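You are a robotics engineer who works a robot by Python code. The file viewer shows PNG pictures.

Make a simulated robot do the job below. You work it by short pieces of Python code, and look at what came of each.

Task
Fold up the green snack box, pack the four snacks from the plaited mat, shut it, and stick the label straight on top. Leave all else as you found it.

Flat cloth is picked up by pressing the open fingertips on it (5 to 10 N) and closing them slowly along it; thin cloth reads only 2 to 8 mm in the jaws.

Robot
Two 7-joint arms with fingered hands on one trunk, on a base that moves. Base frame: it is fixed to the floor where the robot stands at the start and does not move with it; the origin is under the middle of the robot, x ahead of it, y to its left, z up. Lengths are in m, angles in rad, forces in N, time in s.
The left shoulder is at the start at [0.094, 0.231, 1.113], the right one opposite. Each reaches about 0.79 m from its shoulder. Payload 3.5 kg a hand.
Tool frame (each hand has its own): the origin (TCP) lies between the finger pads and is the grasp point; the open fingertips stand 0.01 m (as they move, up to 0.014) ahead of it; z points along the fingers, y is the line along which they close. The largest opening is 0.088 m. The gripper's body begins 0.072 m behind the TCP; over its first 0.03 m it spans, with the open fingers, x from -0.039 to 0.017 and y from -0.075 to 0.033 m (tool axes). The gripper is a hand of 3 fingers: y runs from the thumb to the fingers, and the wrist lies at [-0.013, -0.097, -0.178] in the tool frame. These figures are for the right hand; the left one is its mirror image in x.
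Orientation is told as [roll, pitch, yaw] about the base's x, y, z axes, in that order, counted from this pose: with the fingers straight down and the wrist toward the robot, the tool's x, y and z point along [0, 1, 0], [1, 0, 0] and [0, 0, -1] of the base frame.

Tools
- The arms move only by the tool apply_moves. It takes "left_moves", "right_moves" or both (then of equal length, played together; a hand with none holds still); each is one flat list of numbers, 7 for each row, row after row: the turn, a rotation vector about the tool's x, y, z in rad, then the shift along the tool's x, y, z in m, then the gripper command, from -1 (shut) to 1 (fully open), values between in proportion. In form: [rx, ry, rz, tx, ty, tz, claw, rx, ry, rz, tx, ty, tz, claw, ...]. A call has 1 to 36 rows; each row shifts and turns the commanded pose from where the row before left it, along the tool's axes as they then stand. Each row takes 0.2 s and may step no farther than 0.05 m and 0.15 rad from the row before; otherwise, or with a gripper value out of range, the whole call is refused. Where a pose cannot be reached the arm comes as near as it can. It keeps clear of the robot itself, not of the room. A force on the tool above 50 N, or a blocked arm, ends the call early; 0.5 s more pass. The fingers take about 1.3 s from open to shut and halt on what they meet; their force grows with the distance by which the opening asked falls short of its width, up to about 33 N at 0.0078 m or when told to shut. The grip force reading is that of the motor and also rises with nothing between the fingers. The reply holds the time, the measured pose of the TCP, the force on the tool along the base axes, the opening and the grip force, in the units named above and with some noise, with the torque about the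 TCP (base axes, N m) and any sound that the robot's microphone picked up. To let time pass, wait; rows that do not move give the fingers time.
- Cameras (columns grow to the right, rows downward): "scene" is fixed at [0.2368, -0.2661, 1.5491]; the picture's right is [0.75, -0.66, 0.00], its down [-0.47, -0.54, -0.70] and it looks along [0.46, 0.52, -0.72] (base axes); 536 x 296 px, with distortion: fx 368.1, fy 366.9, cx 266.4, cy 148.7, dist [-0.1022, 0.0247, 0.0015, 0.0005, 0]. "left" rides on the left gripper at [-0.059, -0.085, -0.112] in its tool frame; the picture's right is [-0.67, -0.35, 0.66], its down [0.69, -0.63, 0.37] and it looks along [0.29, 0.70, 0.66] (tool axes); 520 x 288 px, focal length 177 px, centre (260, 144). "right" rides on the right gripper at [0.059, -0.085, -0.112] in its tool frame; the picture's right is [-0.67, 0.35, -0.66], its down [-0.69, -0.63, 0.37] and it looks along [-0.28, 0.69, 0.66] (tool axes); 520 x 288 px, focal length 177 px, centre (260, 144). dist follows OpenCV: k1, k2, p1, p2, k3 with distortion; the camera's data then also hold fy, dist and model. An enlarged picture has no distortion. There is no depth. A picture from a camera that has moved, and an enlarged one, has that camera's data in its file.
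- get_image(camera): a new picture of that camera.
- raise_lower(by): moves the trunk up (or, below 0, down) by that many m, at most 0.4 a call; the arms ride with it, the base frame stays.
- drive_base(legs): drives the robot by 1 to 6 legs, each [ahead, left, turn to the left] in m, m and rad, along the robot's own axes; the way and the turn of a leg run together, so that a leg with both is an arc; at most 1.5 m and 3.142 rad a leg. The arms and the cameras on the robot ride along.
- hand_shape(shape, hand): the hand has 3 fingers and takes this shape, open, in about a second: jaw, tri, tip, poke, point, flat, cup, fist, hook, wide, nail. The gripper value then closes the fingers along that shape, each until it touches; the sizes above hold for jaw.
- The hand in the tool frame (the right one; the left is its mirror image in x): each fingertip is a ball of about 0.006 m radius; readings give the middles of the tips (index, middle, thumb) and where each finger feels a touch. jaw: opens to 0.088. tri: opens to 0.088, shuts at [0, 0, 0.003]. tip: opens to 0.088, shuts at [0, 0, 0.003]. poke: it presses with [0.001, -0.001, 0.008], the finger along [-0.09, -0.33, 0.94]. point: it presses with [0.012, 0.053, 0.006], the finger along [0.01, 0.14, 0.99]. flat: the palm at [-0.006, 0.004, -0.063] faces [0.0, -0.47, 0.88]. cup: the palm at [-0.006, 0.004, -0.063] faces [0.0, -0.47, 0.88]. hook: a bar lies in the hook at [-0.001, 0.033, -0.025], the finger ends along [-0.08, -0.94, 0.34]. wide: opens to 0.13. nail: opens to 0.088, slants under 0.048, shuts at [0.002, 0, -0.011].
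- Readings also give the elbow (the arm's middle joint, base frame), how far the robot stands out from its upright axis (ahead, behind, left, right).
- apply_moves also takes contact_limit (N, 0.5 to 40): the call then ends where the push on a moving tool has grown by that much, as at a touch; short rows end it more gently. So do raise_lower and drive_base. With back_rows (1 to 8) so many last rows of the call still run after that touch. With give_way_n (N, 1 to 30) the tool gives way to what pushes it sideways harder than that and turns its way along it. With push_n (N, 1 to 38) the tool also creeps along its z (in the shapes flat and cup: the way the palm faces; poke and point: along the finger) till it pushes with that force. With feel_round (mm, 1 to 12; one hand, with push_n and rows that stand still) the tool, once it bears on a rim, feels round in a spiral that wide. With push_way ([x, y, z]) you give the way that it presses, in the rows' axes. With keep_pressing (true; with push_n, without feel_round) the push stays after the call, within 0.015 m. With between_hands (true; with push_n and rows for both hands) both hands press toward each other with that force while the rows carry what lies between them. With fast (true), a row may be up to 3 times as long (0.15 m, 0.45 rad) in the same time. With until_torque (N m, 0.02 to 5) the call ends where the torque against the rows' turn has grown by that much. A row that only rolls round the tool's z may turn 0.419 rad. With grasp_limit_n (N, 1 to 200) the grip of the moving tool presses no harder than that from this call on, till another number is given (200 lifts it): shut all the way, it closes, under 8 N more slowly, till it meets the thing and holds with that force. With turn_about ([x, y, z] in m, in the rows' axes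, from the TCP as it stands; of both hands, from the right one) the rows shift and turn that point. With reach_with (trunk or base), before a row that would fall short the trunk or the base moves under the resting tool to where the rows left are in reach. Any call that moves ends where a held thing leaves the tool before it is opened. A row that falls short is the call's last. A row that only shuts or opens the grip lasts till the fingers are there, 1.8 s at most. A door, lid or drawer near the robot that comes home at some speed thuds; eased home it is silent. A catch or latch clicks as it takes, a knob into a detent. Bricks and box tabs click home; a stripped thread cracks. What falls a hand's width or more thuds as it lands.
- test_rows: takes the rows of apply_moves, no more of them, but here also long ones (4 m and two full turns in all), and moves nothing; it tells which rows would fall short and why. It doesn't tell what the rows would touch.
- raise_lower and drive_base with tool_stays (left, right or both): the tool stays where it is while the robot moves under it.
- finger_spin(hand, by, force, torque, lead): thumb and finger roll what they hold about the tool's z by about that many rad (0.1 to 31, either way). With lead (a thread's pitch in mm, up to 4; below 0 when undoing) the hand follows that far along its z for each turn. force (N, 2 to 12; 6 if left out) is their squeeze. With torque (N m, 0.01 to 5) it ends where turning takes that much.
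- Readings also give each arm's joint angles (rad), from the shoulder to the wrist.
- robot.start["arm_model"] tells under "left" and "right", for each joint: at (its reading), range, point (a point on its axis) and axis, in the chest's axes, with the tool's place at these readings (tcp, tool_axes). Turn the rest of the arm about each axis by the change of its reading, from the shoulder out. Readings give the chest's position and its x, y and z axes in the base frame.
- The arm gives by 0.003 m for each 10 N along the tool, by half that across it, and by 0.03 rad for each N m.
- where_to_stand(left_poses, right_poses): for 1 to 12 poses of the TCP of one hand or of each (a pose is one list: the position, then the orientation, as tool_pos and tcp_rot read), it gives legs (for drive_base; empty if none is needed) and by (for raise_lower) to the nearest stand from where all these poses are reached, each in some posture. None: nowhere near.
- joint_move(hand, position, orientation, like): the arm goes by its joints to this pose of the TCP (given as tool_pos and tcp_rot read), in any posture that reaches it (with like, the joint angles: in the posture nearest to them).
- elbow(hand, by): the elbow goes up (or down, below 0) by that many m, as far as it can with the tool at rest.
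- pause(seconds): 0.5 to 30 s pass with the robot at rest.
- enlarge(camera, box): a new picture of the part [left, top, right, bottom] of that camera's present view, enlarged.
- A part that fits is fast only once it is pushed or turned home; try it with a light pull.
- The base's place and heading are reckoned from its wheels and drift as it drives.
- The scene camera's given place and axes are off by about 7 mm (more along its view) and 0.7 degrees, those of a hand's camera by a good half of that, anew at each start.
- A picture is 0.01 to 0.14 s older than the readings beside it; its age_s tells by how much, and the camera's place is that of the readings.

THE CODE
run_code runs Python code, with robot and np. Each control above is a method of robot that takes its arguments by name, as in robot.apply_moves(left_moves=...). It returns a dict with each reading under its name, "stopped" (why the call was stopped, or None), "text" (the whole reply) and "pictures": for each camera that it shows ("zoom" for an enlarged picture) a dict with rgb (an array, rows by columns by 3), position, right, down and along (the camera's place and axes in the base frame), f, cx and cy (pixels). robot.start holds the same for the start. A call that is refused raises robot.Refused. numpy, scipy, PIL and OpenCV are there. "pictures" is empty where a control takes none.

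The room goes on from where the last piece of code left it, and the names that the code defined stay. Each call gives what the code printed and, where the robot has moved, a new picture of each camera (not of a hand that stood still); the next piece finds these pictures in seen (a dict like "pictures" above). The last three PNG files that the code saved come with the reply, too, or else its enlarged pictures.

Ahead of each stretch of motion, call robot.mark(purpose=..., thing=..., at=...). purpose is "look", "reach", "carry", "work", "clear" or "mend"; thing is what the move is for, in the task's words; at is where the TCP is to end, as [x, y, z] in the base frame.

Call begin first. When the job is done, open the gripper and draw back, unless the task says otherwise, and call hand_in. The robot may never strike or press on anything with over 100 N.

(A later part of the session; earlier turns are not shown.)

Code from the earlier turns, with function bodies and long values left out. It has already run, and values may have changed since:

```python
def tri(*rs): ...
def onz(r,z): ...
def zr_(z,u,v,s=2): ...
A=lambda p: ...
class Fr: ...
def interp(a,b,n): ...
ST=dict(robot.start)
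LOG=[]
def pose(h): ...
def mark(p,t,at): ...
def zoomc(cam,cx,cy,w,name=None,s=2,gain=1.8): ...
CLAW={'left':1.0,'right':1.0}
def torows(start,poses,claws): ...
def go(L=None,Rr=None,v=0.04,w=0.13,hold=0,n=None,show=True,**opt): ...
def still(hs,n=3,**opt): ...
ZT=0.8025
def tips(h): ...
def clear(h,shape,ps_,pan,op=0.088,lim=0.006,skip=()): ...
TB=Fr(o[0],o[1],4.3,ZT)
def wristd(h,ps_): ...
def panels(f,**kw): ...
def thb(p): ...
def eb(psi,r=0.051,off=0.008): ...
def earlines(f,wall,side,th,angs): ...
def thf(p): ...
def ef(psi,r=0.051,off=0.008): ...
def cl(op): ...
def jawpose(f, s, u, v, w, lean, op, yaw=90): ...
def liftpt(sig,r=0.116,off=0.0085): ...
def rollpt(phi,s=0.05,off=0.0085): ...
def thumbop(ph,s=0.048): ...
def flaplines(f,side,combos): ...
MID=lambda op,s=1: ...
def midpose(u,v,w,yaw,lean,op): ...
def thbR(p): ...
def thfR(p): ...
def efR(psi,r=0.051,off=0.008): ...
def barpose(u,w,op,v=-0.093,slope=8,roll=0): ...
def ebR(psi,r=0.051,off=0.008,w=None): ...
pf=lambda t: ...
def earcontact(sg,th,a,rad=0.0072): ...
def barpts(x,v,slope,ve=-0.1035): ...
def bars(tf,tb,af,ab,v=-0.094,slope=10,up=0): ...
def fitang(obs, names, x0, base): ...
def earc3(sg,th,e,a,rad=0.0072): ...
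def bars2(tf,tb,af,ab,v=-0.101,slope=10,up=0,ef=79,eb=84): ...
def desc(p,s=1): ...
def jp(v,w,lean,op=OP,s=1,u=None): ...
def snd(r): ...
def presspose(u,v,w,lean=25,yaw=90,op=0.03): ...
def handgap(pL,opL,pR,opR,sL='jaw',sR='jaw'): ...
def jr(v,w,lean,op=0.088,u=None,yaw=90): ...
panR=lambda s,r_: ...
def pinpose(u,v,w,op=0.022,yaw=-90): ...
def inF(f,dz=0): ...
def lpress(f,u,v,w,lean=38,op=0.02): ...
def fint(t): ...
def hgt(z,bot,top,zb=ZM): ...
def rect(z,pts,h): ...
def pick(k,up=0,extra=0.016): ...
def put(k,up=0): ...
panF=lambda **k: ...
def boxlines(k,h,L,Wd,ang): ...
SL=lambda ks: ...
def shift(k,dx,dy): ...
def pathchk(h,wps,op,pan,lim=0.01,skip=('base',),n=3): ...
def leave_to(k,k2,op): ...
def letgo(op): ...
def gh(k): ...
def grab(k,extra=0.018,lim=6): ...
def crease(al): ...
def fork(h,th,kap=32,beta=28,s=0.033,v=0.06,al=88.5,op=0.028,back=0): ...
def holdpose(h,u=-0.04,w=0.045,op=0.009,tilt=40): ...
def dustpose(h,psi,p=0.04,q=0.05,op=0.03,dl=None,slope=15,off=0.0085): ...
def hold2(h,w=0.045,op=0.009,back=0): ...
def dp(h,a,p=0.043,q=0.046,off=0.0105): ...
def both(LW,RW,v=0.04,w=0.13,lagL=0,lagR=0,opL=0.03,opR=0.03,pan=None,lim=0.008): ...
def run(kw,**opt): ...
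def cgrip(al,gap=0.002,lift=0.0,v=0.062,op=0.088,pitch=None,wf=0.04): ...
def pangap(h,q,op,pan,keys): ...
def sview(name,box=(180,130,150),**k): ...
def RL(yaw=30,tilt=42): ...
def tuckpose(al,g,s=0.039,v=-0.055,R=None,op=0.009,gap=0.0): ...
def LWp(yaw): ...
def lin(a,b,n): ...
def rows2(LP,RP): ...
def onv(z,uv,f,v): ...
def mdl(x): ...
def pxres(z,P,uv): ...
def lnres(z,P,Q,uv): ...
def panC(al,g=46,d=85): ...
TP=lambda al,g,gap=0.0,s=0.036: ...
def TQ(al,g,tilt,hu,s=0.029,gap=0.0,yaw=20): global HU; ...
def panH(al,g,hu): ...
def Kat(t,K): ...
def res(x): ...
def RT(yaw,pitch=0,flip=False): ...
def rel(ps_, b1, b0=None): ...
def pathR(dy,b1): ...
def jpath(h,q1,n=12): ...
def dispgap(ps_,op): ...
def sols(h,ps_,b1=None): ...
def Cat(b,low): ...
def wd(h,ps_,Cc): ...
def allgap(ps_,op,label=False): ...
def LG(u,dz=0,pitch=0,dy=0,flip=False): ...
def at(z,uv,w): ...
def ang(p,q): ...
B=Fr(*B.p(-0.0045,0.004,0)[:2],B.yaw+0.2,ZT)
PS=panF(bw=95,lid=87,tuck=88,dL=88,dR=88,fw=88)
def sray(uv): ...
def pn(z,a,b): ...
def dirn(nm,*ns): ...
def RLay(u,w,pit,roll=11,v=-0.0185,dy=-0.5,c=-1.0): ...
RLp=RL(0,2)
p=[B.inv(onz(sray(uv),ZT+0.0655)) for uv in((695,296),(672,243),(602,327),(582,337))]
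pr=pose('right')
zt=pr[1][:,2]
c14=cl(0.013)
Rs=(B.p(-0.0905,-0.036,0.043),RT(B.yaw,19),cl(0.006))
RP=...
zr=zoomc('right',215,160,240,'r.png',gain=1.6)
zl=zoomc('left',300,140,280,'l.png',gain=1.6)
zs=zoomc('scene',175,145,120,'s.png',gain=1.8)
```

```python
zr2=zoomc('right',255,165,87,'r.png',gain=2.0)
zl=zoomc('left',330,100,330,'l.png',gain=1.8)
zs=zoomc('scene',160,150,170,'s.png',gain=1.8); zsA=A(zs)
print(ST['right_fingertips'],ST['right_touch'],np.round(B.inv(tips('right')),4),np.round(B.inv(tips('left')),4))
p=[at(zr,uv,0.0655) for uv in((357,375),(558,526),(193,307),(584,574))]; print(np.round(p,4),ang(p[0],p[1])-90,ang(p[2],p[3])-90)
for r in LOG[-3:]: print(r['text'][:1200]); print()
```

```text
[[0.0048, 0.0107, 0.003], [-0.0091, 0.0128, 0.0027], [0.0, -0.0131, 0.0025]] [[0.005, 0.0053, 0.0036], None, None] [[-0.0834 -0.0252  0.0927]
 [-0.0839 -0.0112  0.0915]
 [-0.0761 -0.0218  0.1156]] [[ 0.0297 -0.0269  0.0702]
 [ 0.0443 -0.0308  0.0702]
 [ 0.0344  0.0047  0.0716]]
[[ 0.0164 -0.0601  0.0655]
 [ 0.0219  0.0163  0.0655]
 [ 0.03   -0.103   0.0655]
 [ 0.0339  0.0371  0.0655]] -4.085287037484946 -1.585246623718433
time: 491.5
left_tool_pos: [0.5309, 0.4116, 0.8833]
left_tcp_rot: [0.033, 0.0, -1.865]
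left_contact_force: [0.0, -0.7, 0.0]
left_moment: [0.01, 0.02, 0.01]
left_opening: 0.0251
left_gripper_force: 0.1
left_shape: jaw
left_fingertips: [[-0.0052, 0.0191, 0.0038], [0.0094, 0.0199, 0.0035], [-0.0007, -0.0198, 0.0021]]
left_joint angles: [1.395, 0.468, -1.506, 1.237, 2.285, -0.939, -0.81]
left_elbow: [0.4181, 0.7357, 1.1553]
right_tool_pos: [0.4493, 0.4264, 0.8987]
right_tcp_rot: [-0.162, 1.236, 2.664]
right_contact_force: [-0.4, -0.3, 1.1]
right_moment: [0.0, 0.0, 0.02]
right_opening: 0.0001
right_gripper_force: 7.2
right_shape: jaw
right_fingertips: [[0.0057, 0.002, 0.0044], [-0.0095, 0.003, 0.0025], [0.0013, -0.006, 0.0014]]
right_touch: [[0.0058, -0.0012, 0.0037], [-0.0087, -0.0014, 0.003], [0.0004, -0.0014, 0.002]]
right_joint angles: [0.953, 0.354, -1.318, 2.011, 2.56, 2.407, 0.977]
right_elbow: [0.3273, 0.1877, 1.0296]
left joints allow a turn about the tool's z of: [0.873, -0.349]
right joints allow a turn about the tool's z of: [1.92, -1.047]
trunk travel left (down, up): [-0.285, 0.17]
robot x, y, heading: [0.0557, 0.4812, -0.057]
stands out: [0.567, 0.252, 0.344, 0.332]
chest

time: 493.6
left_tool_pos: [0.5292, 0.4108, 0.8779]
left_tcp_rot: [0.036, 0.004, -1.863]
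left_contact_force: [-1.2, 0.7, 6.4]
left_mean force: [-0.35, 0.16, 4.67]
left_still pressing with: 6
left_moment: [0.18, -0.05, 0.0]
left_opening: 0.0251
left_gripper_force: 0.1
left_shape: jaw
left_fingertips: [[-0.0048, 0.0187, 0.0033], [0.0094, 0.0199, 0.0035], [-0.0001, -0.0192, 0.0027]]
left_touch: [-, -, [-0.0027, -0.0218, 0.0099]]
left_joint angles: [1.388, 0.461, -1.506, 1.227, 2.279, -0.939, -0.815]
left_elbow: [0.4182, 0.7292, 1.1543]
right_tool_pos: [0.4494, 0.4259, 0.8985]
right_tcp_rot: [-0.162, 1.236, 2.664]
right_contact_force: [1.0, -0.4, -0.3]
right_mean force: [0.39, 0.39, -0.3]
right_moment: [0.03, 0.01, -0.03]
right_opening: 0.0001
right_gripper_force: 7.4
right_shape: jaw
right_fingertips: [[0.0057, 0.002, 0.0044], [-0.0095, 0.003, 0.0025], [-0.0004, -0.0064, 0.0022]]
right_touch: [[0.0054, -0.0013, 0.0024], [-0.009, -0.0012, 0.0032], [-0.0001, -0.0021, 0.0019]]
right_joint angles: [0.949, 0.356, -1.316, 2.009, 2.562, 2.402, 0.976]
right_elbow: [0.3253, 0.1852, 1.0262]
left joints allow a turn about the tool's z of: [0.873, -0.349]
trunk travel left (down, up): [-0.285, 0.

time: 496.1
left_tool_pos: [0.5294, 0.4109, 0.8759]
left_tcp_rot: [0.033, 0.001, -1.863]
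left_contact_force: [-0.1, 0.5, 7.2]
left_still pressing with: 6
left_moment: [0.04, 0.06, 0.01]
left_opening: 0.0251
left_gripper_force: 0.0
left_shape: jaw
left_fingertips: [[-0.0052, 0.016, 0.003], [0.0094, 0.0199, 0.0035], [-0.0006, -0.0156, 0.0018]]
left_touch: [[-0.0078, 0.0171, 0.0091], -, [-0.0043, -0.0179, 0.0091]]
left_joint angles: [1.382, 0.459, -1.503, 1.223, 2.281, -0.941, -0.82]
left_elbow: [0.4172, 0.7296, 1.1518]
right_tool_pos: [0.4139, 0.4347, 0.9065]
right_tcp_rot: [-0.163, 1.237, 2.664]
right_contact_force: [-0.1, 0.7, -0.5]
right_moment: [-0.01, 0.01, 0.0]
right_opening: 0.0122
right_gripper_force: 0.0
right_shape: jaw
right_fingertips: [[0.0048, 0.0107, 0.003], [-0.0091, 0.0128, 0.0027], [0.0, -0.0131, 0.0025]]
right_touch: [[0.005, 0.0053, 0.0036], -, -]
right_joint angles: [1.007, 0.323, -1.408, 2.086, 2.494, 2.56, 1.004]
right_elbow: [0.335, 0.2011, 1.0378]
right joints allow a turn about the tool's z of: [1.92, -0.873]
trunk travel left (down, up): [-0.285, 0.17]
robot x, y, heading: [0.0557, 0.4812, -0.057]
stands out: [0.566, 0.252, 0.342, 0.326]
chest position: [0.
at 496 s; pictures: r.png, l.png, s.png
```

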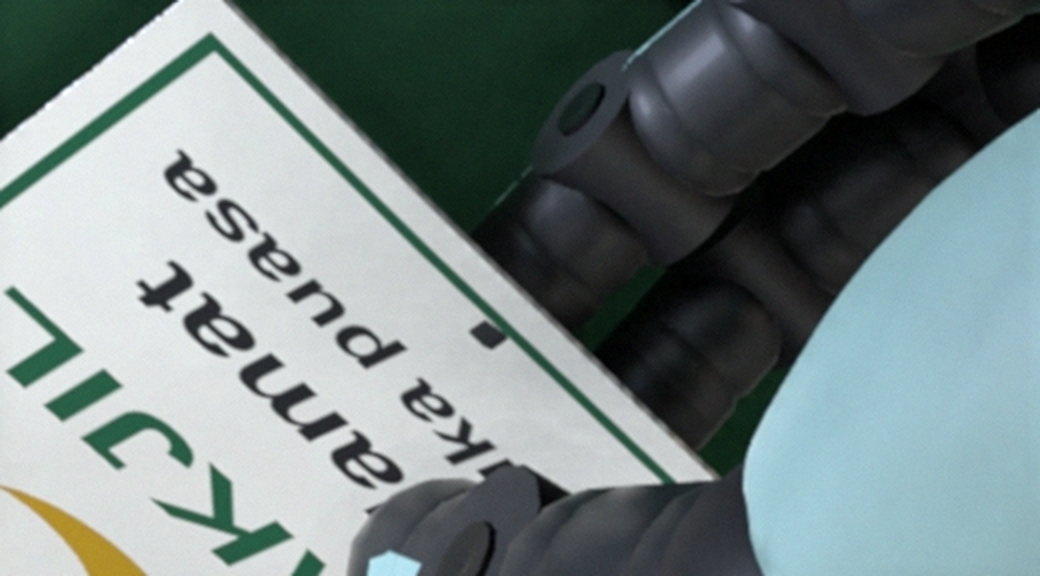

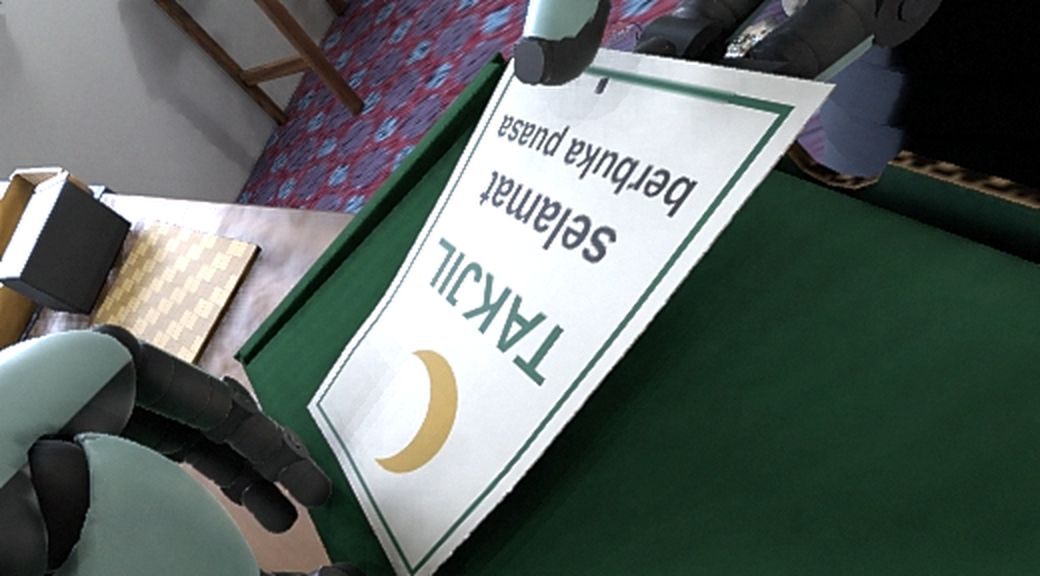

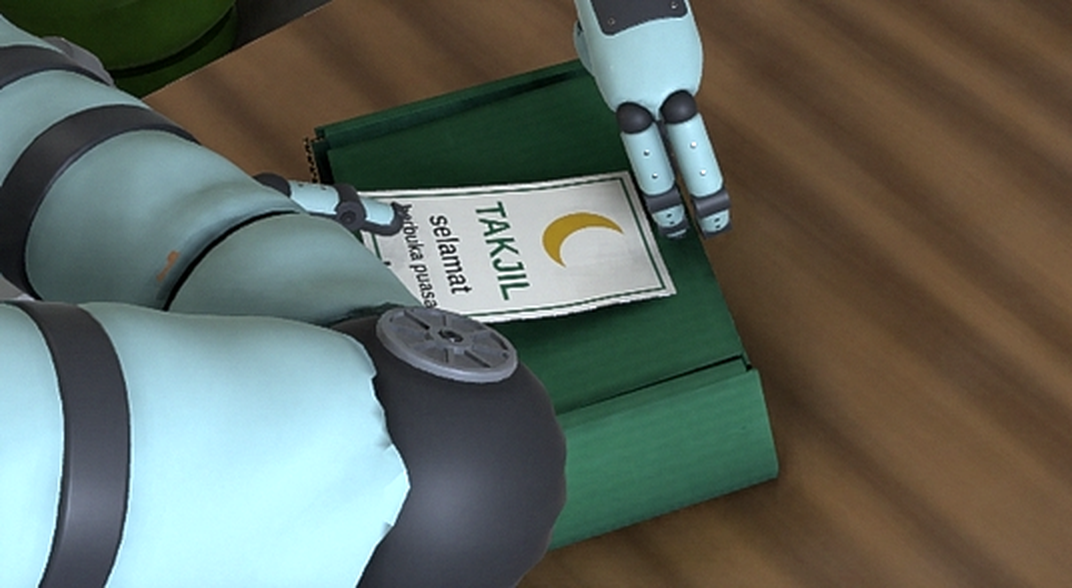

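```python
zr=zoomc('right',225,160,300,'r.png',gain=1.6)
zl2=zoomc('left',285,160,200,'l.png',gain=1.8)
zs2=zoomc('scene',170,143,90,'s.png',gain=1.8)
```

```text
at 496 s; pictures: r.png, l.png, s.png
```

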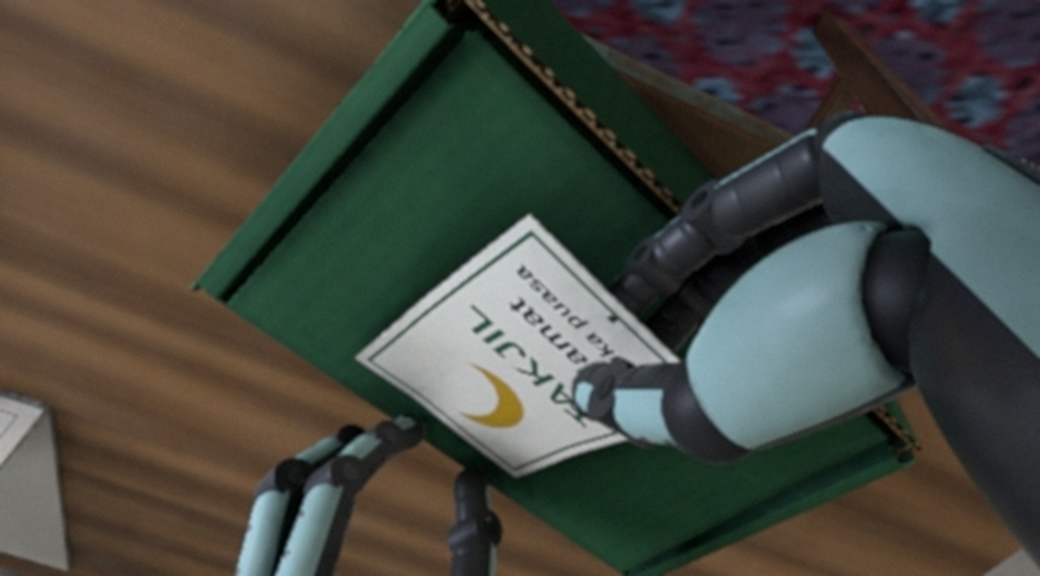

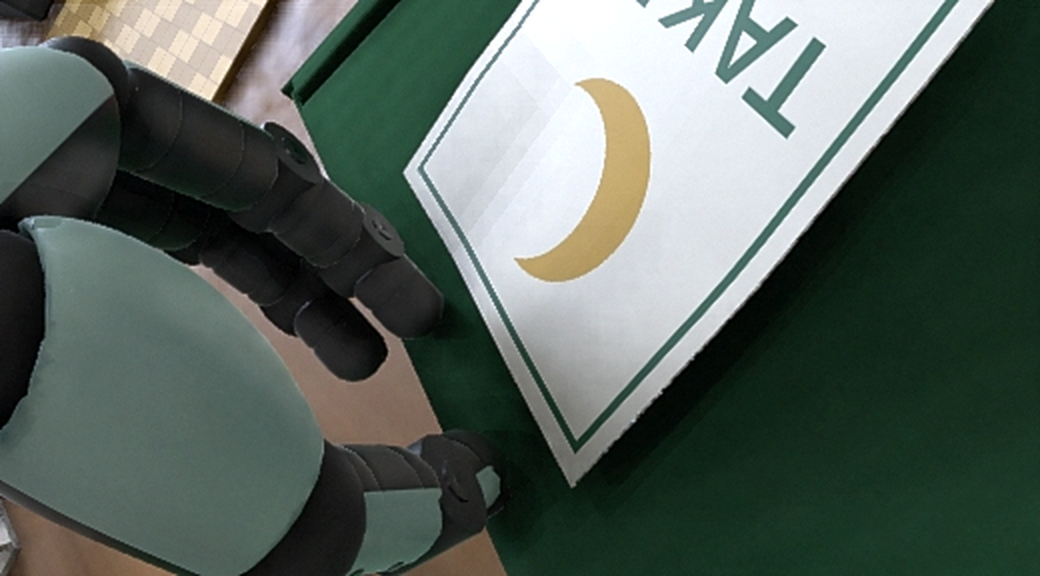

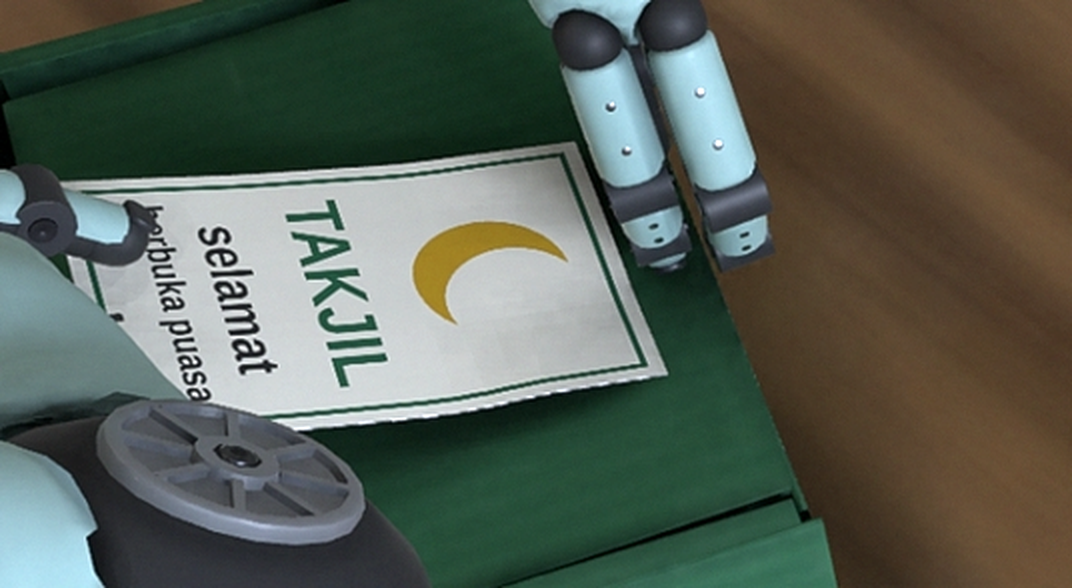

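```python
a=[at(zr,uv,0.0615) for uv in((470,0),(676,208),(916,448))]; print('front wall',np.round(a,4),ang(a[0],a[2])-90)
b=[at(zr,uv,0.065) for uv in((223,304),(620,573))]; print('back',np.round(b,4),ang(*b)-90)
c=[at(zr,uv,0.0675) for uv in((195,287),(434,3))]; print('right wall',np.round(c,4),ang(c[1],c[0]))
print('left cam back',np.round([at(zl2,uv,0.065) for uv in((298,106),(508,574))],4))
zsA=A(zs2)
print('scene back',[np.round(B.inv(onz(sray(uv),ZT+0.065)),4) for uv in((793,494),(715,275))])
Pn={}
for nm,rs in (('far R',[zr_(zr,355,358),zr_(zl2,403,173),sray((668,376))]),('far L',[zr_(zr,516,478),zr_(zl2,573,488),sray((575,142))]),('near R',[zr_(zr,529,213)]),('near L',[zr_(zl,836,85)])):
    if len(rs)>1:
        X,e=tri(*rs[:2]); X2,e2=tri(*rs); print(nm,np.round(B.inv(X),4),np.round(e,4),np.round(B.inv(X2),4))
    else:
        for w in (0.094,0.098,0.102): print(nm,np.round(B.inv(onz(rs[0],ZT+w)),4))
dirn('far edge',pn(zl2,(403,173),(573,488)),pn(zsA,(668,376),(575,142)),pn(zr,(355,358),(516,478)))
dirn('lid back',pn(zl2,(298,106),(508,574)),pn(zsA,(793,494),(715,275)),pn(zr,(223,304),(620,573)))
dirn('near edge',pn(zl,(612,51),(836,85)),pn(zr,(529,213),(680,360)))
dirn('left side',pn(zl,(836,85),(480,515)),pn(zsA,(70,181),(575,142)),pn(zr,(516,478),(622,441)))
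dirn('right side',pn(zr,(529,213),(355,358)),pn(zl,(508,62),(308,406)))
```

```text
front wall [[-0.106  -0.1035  0.0615]
 [-0.1037 -0.0272  0.0615]
 [-0.1006  0.1004  0.0615]] -1.489104855535615
back [[ 0.0316 -0.1035  0.065 ]
 [ 0.0361  0.0866  0.065 ]] -1.3367335816670192
right wall [[ 0.0289 -0.1128  0.0675]
 [-0.1014 -0.1085  0.0675]] -1.9238887159464637
left cam back [[ 0.0361 -0.1035  0.065 ]
 [ 0.0404  0.0184  0.065 ]]
scene back [array([ 0.0315, -0.1031,  0.065 ]), array([ 0.0353, -0.0314,  0.065 ])]
far R [ 0.0214 -0.0602  0.0632] [0.0011 0.0011] [ 0.0187 -0.059   0.0654]
far L [0.0228 0.016  0.066 ] [0.001 0.001] [0.0194 0.0168 0.0699]
near R [-0.0903 -0.0612  0.094 ]
near R [-0.0928 -0.062   0.098 ]
near R [-0.0952 -0.0627  0.102 ]
near L [-0.0911  0.0114  0.094 ]
near L [-0.0883  0.0141  0.098 ]
near L [-0.0856  0.0168  0.102 ]
far edge yaw -0.7 slope 2.7 cond [1.65 0.54 0.  ]
lid back yaw -3.1 slope -1.4 cond [1.63 0.57 0.  ]
near edge yaw -1.3 slope 5.1 cond [1.18 0.77]
left side yaw 0.8 slope -15.9 cond [1.44 0.96 0.02]
right side yaw 0.4 slope -14.6 cond [1.19 0.76]
at 496 s; pictures: none, as the robot has not moved
```

```python
B=Fr(*B.p(-0.0296,-0.003,0)[:2],B.yaw-1.6,ZT)
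PS=panF(bw=95,lid=87,tuck=88,dL=88,dR=88,fw=88)
print(np.round(B.inv(tips('left')),4),np.round(B.inv(tips('right')),4)); print(clear('right','jaw',pose('right'),PS,0.012,lim=0.03))
RLp=RL(0,2); vL=-0.0178; oW=cl(0.042); pL=pose('left')
LP=[(pL[0]+[0,0,0.008],pL[1],cl(0.028)),(B.p(0.052,-0.012,0.087),RLp,cl(0.036)),(B.p(0.038,vL,0.087),RLp,oW),(B.p(0.036,vL,0.080),RLp,oW),(B.p(0.036,vL,0.0765),RLp,oW)]
pr=pose('right'); c14=CLAW['right']
RP=[(pr[0]+B.R@np.array([0.002,0,-0.002])*t,pr[1],c14) for t in (0,0.25,0.5,0.75,1)]
kw=rows2(LP,RP)
mark('mend','label: press its far end again and hold the box',LP[-1][0])
r=run(kw)
r=still(['left'],8,push_n=13,push_way=list(map(float,pose('left')[1].T@[0,0,-1.])),keep_pressing=True)
print(np.round(B.inv(tips('left')),4),np.round(B.inv(tips('right')),4))
zr=zoomc('right',225,160,300,'r.png',gain=1.6)
zl=zoomc('left',330,120,330,'l.png',gain=1.8)
zs2=zoomc('scene',170,143,90,'s.png',gain=1.8)
```

```text
[[ 0.0599 -0.0222  0.0702]
 [ 0.0746 -0.0257  0.0702]
 [ 0.0637  0.0095  0.0716]] [[-0.0532 -0.0237  0.0927]
 [-0.054  -0.0097  0.0915]
 [-0.0459 -0.0201  0.1156]]
idx-front:15 mid-front:16 idxtip-front:17 midtip-front:18 idx-tuck:19 idx-lid:19 mid-lid:19 mid-tuck:19 idxtip-lid:20 idxtip-tuck:20 midtip-lid:21 midtip-tuck:21
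every row is in reach
t=497.7 stopped=None
 left p=[0.4976 0.4086 0.8784] rpy=[   1.9    0.1 -108.1] F=[0.3, 0.3, 0.0] M=[0.01, 0.0, 0.01] op=0.0422 g=0.0 q=[ 1.39  0.5  -1.54  1.39  2.19 -0.87 -0.73]
 right p=[0.415  0.4349 0.9045] rpy=[ -9.2  70.8 152.5] F=[-0.5, -0.4, -1.4] M=[-0.03, 0.01, -0.01] op=0.0123 g=0.0 q=[ 1.    0.32 -1.41  2.08  2.49  2.56  1.  ]
  right_touch: [[0.0053, 0.008, 0.0052], None, None]
  left joints allow a turn about the tool's z of: [1.396, -0.349]
  right joints allow a turn about the tool's z of: [1.92, -0.873]
t=499.5 stopped=None
 left p=[0.4984 0.4094 0.8773] rpy=[   1.9    0.  -108.1] F=[1.2, 0.2, 13.4] M=[0.05, 0.03, 0.0] op=0.0426 g=0.0 q=[ 1.39  0.5  -1.53  1.38  2.19 -0.87 -0.74]
 right p=[0.4148 0.4348 0.9043] rpy=[ -9.3  70.8 152.6] F=[-0.4, 0.2, 0.1] M=[-0.02, 0.0, 0.01] op=0.0136 g=0.2 q=[ 1.    0.32 -1.4   2.08  2.5   2.55  1.  ]
  left_mean force: [0.18, 0.14, 12.01]
  left_still pressing with: 13
  left_touch: [[-0.0086, 0.0288, 0.01], None, [-0.0031, -0.0319, 0.0102]]
  right_mean force: [0.35, 0.08, -0.08]
  left joints allow a turn about the tool's z of: [1.396, -0.349]
[[ 0.0304 -0.0433  0.0719]
 [ 0.045  -0.044   0.0722]
 [ 0.036   0.0108  0.0725]] [[-0.0525 -0.023   0.0895]
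 [-0.0527 -0.0097  0.089 ]
 [-0.0451 -0.0198  0.1134]]
at 500 s; pictures: scene, left, r.png, l.png, s.png
```

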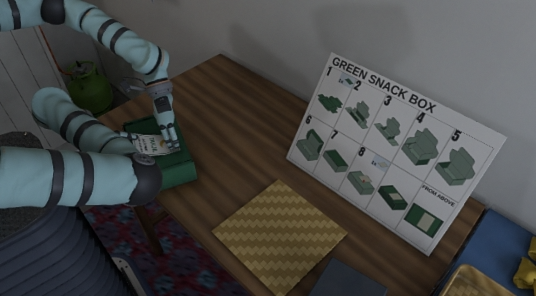

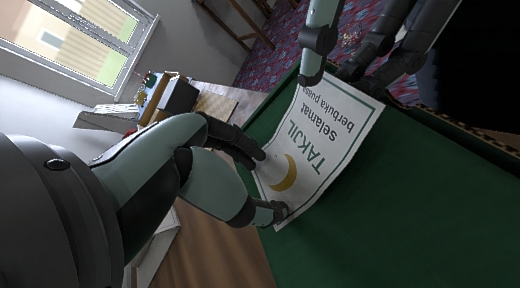

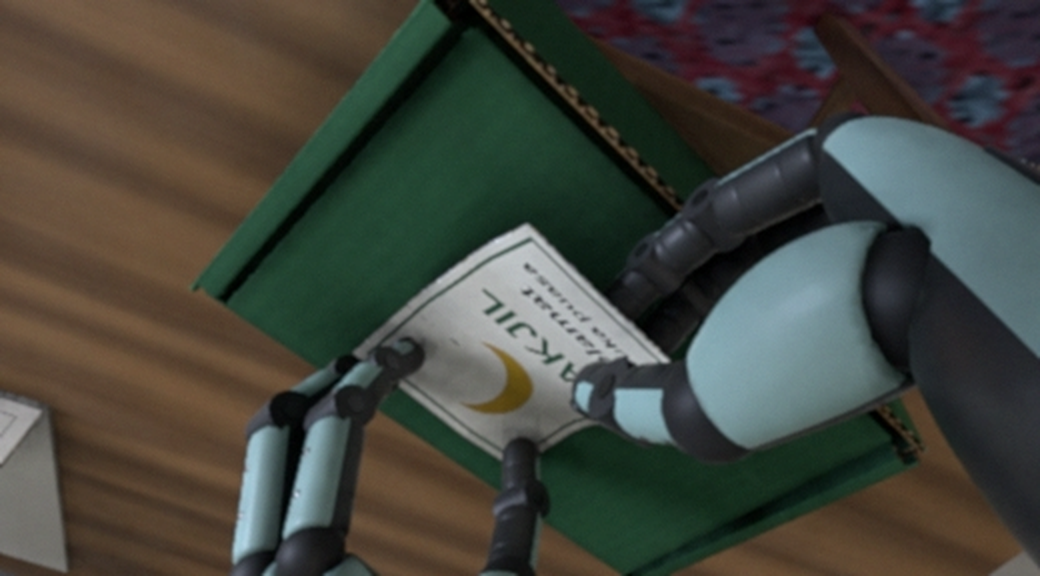

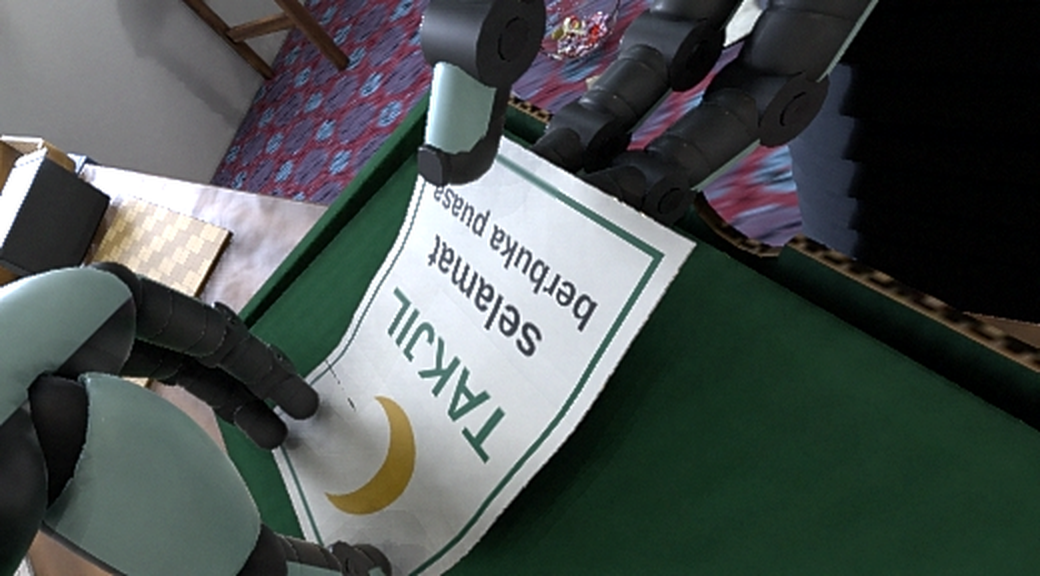

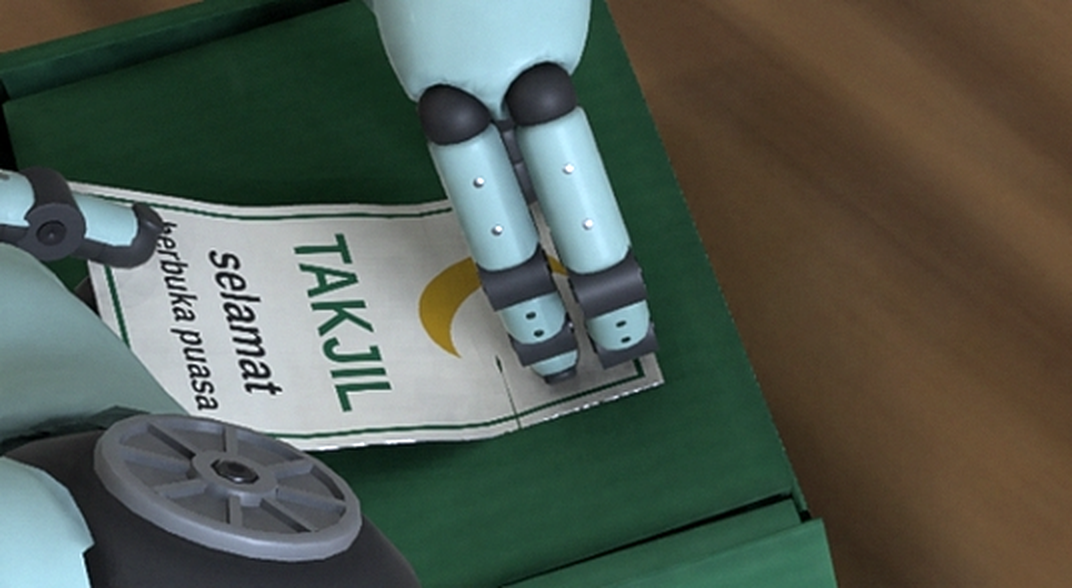

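```python
pr=pose('right')
tg=(pr[0]+B.R@np.array([-0.028,-0.003,0.002]),pr[1],CLAW['right'])
mark('clear','label',tg[0])
r=go(None,[tg],v=0.006,contact_limit=4)
zr=zoomc('right',225,160,300,'r.png',gain=1.6)
zl=zoomc('left',330,140,330,'l.png',gain=1.8)
zs2=zoomc('scene',170,143,110,'s.png',gain=1.8)
```

```text
t=501.1 stopped=None
 left p=[0.4979 0.41   0.8769] rpy=[   2.1   -0.2 -108.2] F=[0.4, 0.1, 13.9] M=[-0.04, 0.01, 0.0] op=0.0414 g=0.0 q=[ 1.38  0.5  -1.53  1.38  2.19 -0.87 -0.74]
 right p=[0.3882 0.4416 0.9059] rpy=[ -9.4  70.9 152.5] F=[0.2, 0.1, -0.3] M=[-0.04, 0.02, 0.01] op=0.0136 g=0.1 q=[ 1.04  0.29 -1.48  2.12  2.45  2.66  1.03]
  left_still pressing with: 13
  left_touch: [[-0.0076, 0.0281, 0.0102], [0.0068, 0.0258, 0.0098], [-0.0023, -0.0316, 0.0105]]
  right joints allow a turn about the tool's z of: [1.745, -0.698]
at 501 s; pictures: scene, right, r.png, l.png, s.png
```

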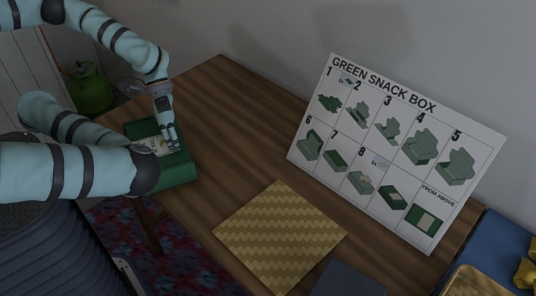

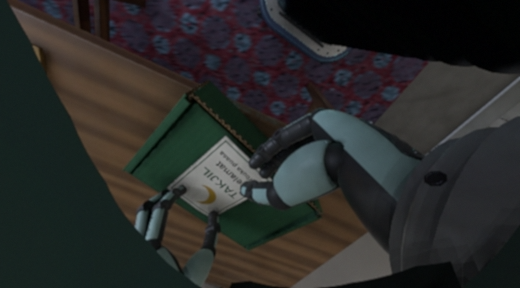

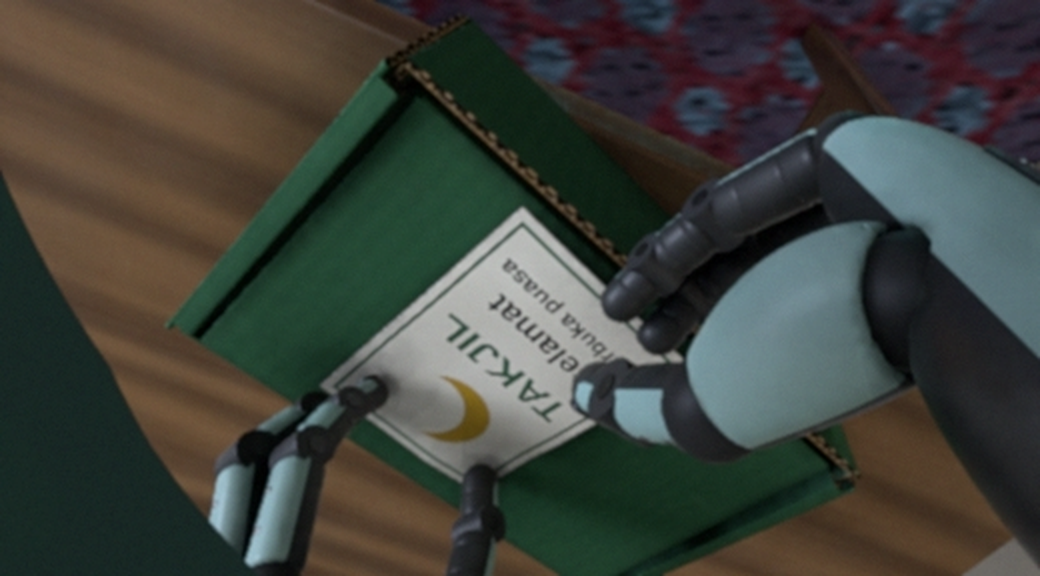

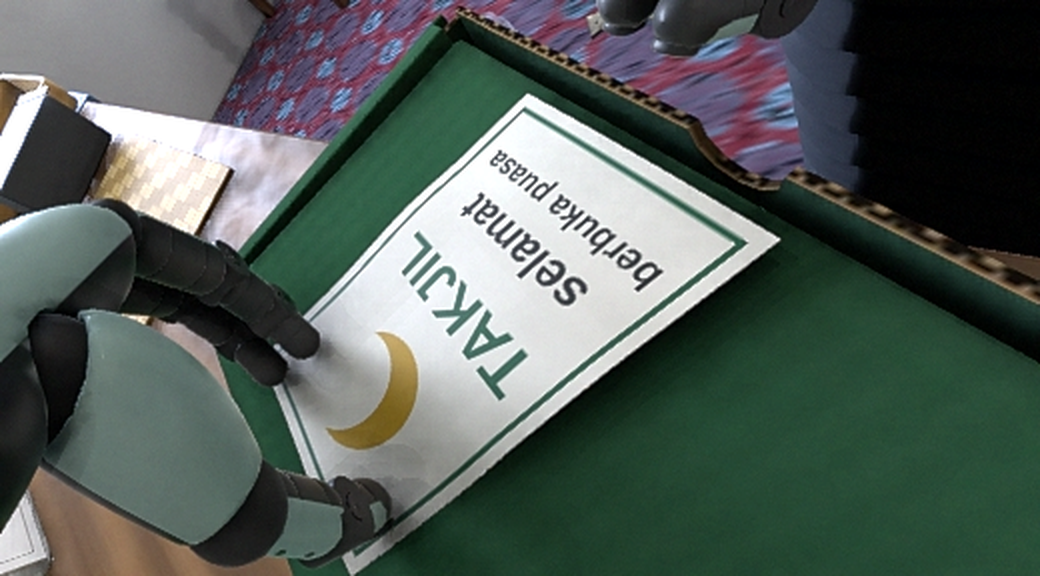

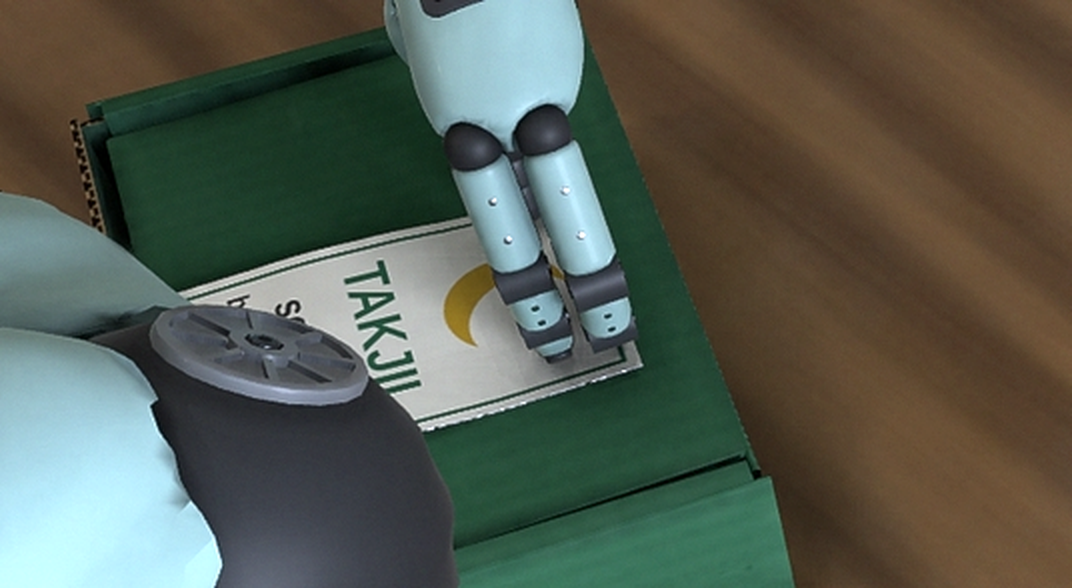

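```python
def lw(u): return 0.0655+(u-0.064)*0.006/0.133   # lid's top height
def onl(z,uv,dw=0.0005):
    w=0.062
    for _ in range(4): p=at(z,uv,w); w=lw(p[0])+dw
    return p
for nm,z,uvs in (('L',zl,dict(nR=(528,93),nL=(783,238),fL=(352,574),sR=(303,316),lidFR=(461,40),lidF=(1036,360),backR=(218,350),backL=(292,572))),('R',zr,dict(nR=(523,206),fR=(320,385),sL=(592,424),sL2=(500,478),lidFR=(417,96),lidF=(618,272),backR=(196,338),backL=(590,574)))):
    P={k:onl(z,uv) for k,uv in uvs.items()}; print(nm,{k:np.round(v[:2],4).tolist() for k,v in P.items()})
    print('  lid front',round(ang(P['lidFR'],P['lidF'])-90,1),'back',round(ang(P['backR'],P['backL'])-90,1))
    if nm=='L': print('  near',round(ang(P['nR'],P['nL'])-90,1),'left',round(ang(P['nL'],P['fL']),1),'right',round(ang(P['nR'],P['sR']),1))
    else: print('  right',round(ang(P['nR'],P['fR']),1),'left',round(ang(P['sL'],P['sL2']),1))
print(np.round(B.inv(pose('right')[0]),4),np.round(B.inv(tips('left')),4))
```

```text
L {'nR': [-0.0615, -0.0565], 'nL': [-0.062, 0.0184], 'fL': [0.0529, 0.0186], 'sR': [0.0316, -0.0568], 'lidFR': [-0.0652, -0.096], 'lidF': [-0.0648, 0.0536], 'backR': [0.0682, -0.0756], 'backL': [0.0697, 0.0086]}
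  lid front -0.1 back -1.0
  near 0.4 left 0.1 right -0.2
R {'nR': [-0.0629, -0.0558], 'fR': [0.0479, -0.057], 'sL': [-0.0145, 0.0214], 'sL2': [0.0349, 0.0186], 'lidFR': [-0.0664, -0.0979], 'lidF': [-0.0681, -0.0202], 'backR': [0.0629, -0.0986], 'backL': [0.052, 0.0859]}
  lid front 1.3 back 3.4
  right -0.6 left -3.2
[-0.0791 -0.0209  0.1034] [[ 0.0305 -0.043   0.0709]
 [ 0.0443 -0.0436  0.0719]
 [ 0.0354  0.0112  0.072 ]]
at 501 s; pictures: none, as the robot has not moved
```

```python
pr=pose('right'); c4=cl(0.004); Rr_=RT(B.yaw,25); Rm=interp(pr,(pr[0],Rr_),2)[0][1]
Rs=(B.p(-0.0875,-0.032,0.044),Rr_,c4)
RP=[(B.p(-0.092,-0.024,0.094),Rm,cl(0.009)),(B.p(-0.099,-0.029,0.074),Rr_,c4),(B.p(-0.098,-0.032,0.055),Rr_,c4),(B.p(-0.093,-0.032,0.046),Rr_,c4),Rs]
for q in RP: print(np.round(B.inv(q[0]),3),clear('right','jaw',q,PS,(q[2]+1)*.044,lim=0.015))
q=(Rs[0]+B.R@[0.05,0,0],Rs[1],c4); print(clear('right','jaw',q,{},0.004,lim=0.03))
pL=pose('left'); lq=(pL[0]+B.R@[0.048,0,0],pL[1]); print(wristd('left',lq))
r=robot.test_rows(right_moves=torows(pr,[x[:2] for x in RP+[q]],[c4]*6),left_moves=torows(pL,[pL]*5+[lq],[CLAW['left']]*6)); print(r['text'].split('\n')[0])
for u,v in((-0.075,-0.11),(-0.075,0.11)): print(np.round(TB.inv(B.p(u,v,0)),3))
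print(np.round(onl(zr,(590,574)),3),np.round([at(zr,uv,0) for uv in((325,3),(545,85),(728,168))],4))
```

```text
[-0.092 -0.024  0.094] 
[-0.099 -0.029  0.074] 
[-0.098 -0.032  0.055] thumbtip-front:11 thumbtip-tuck:13 thumbtip-lid:13
[-0.093 -0.032  0.046] thumbtip-front:6 thumbtip-tuck:7 thumbtip-lid:8 midtip-front:14 idxtip-front:14 midtip-tuck:15 idxtip-tuck:15
[-0.088 -0.032  0.044] thumbtip-front:1 thumbtip-tuck:2 thumbtip-lid:5 midtip-front:8 idxtip-front:8 midtip-tuck:9 idxtip-tuck:9 thumb-front:14
mid-table:23 idx-table:24 midtip-table:28 idxtip-table:28
0.5439528017699782
every row is in reach
[-0.031 -0.365  0.   ]
[ 0.053 -0.161  0.   ]
[0.052 0.086 0.065] [[-0.0345 -0.1452  0.    ]
 [-0.0716 -0.0725  0.    ]
 [-0.101  -0.0025  0.    ]]
at 501 s; pictures: scene
```

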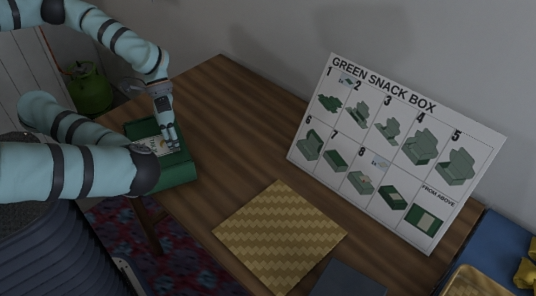

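```python
mark('reach','front wall of the snack box',Rs[0])
r=run(rows2(None,RP))
pr=pose('right'); pL=pose('left'); cL=CLAW['left']
ds=[0.004,0.011,0.019,0.027,0.035,0.043,0.049]
RP2=[(pr[0]+B.R@[d,0,0],pr[1],c4) for d in ds]; LP2=[(pL[0]+B.R@[max(0,d-0.004),0,0.002],pL[1],cL) for d in ds]
mark('mend','snack box: slide it back from the table edge',RP2[-1][0])
r=run(rows2(LP2,RP2))
print(np.round(B.inv(tips('left')),4),np.round(B.inv(tips('right')),4))
zr=zoomc('right',225,170,340,'r.png',gain=1.6)
zl=zoomc('left',330,140,330,'l.png',gain=1.8)
zs2=zoomc('scene',180,143,150,'s.png',gain=1.8)
```

```text
every row is in reach
t=502.6 stopped=None
 left p=[0.4979 0.41   0.8769] rpy=[   2.1   -0.2 -108.2] F=[-0.1, 1.5, 13.1] M=[0.03, 0.01, -0.03] op=0.0422 g=0.0 q=[ 1.39  0.5  -1.53  1.38  2.19 -0.87 -0.74]
 right p=[0.3751 0.4333 0.8477] rpy=[  0.1  64.7 161.8] F=[-0.8, -0.3, 0.4] M=[-0.02, -0.02, 0.01] op=0.0066 g=0.0 q=[ 0.85  0.3  -1.44  2.03  2.51  2.47  1.02]
  left_still pressing with: 13
  left_touch: [[-0.0079, 0.0293, 0.0093], [0.0071, 0.0256, 0.0095], [-0.0032, -0.0315, 0.0103]]
  right joints allow a turn about the tool's z of: [1.745, -0.873]
every row is in reach
t=504.5 stopped=None
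 left p=[0.5402 0.3948 0.8768] rpy=[   1.9   -0.1 -108.1] F=[0.9, -0.3, 8.0] M=[-0.05, -0.08, 0.01] op=0.0412 g=0.1 q=[ 1.37  0.38 -1.45  1.09  2.3  -1.03 -0.86]
 right p=[0.4207 0.417  0.8474] rpy=[  0.1  64.6 161.7] F=[-4.8, 1.8, -1.6] M=[0.03, -0.02, -0.02] op=0.0037 g=0.1 q=[ 0.78  0.34 -1.28  1.96  2.55  2.34  0.91]
  left_touch: [[-0.0097, 0.0282, 0.0096], [0.007, 0.0251, 0.0102], [-0.0025, -0.0312, 0.0108]]
  right_touch: [None, None, [0.0029, -0.0112, 0.0102]]
  left joints allow a turn about the tool's z of: [0.524, -0.524]
  right joints allow a turn about the tool's z of: [1.745, -1.222]
[[ 0.0753 -0.0452  0.0707]
 [ 0.0891 -0.0439  0.0717]
 [ 0.0795  0.0092  0.0724]] [[-0.0414 -0.0395  0.036 ]
 [-0.0401 -0.0258  0.0364]
 [-0.0336 -0.0337  0.0521]]
at 505 s; pictures: scene, right, left, r.png, l.png, s.png
```

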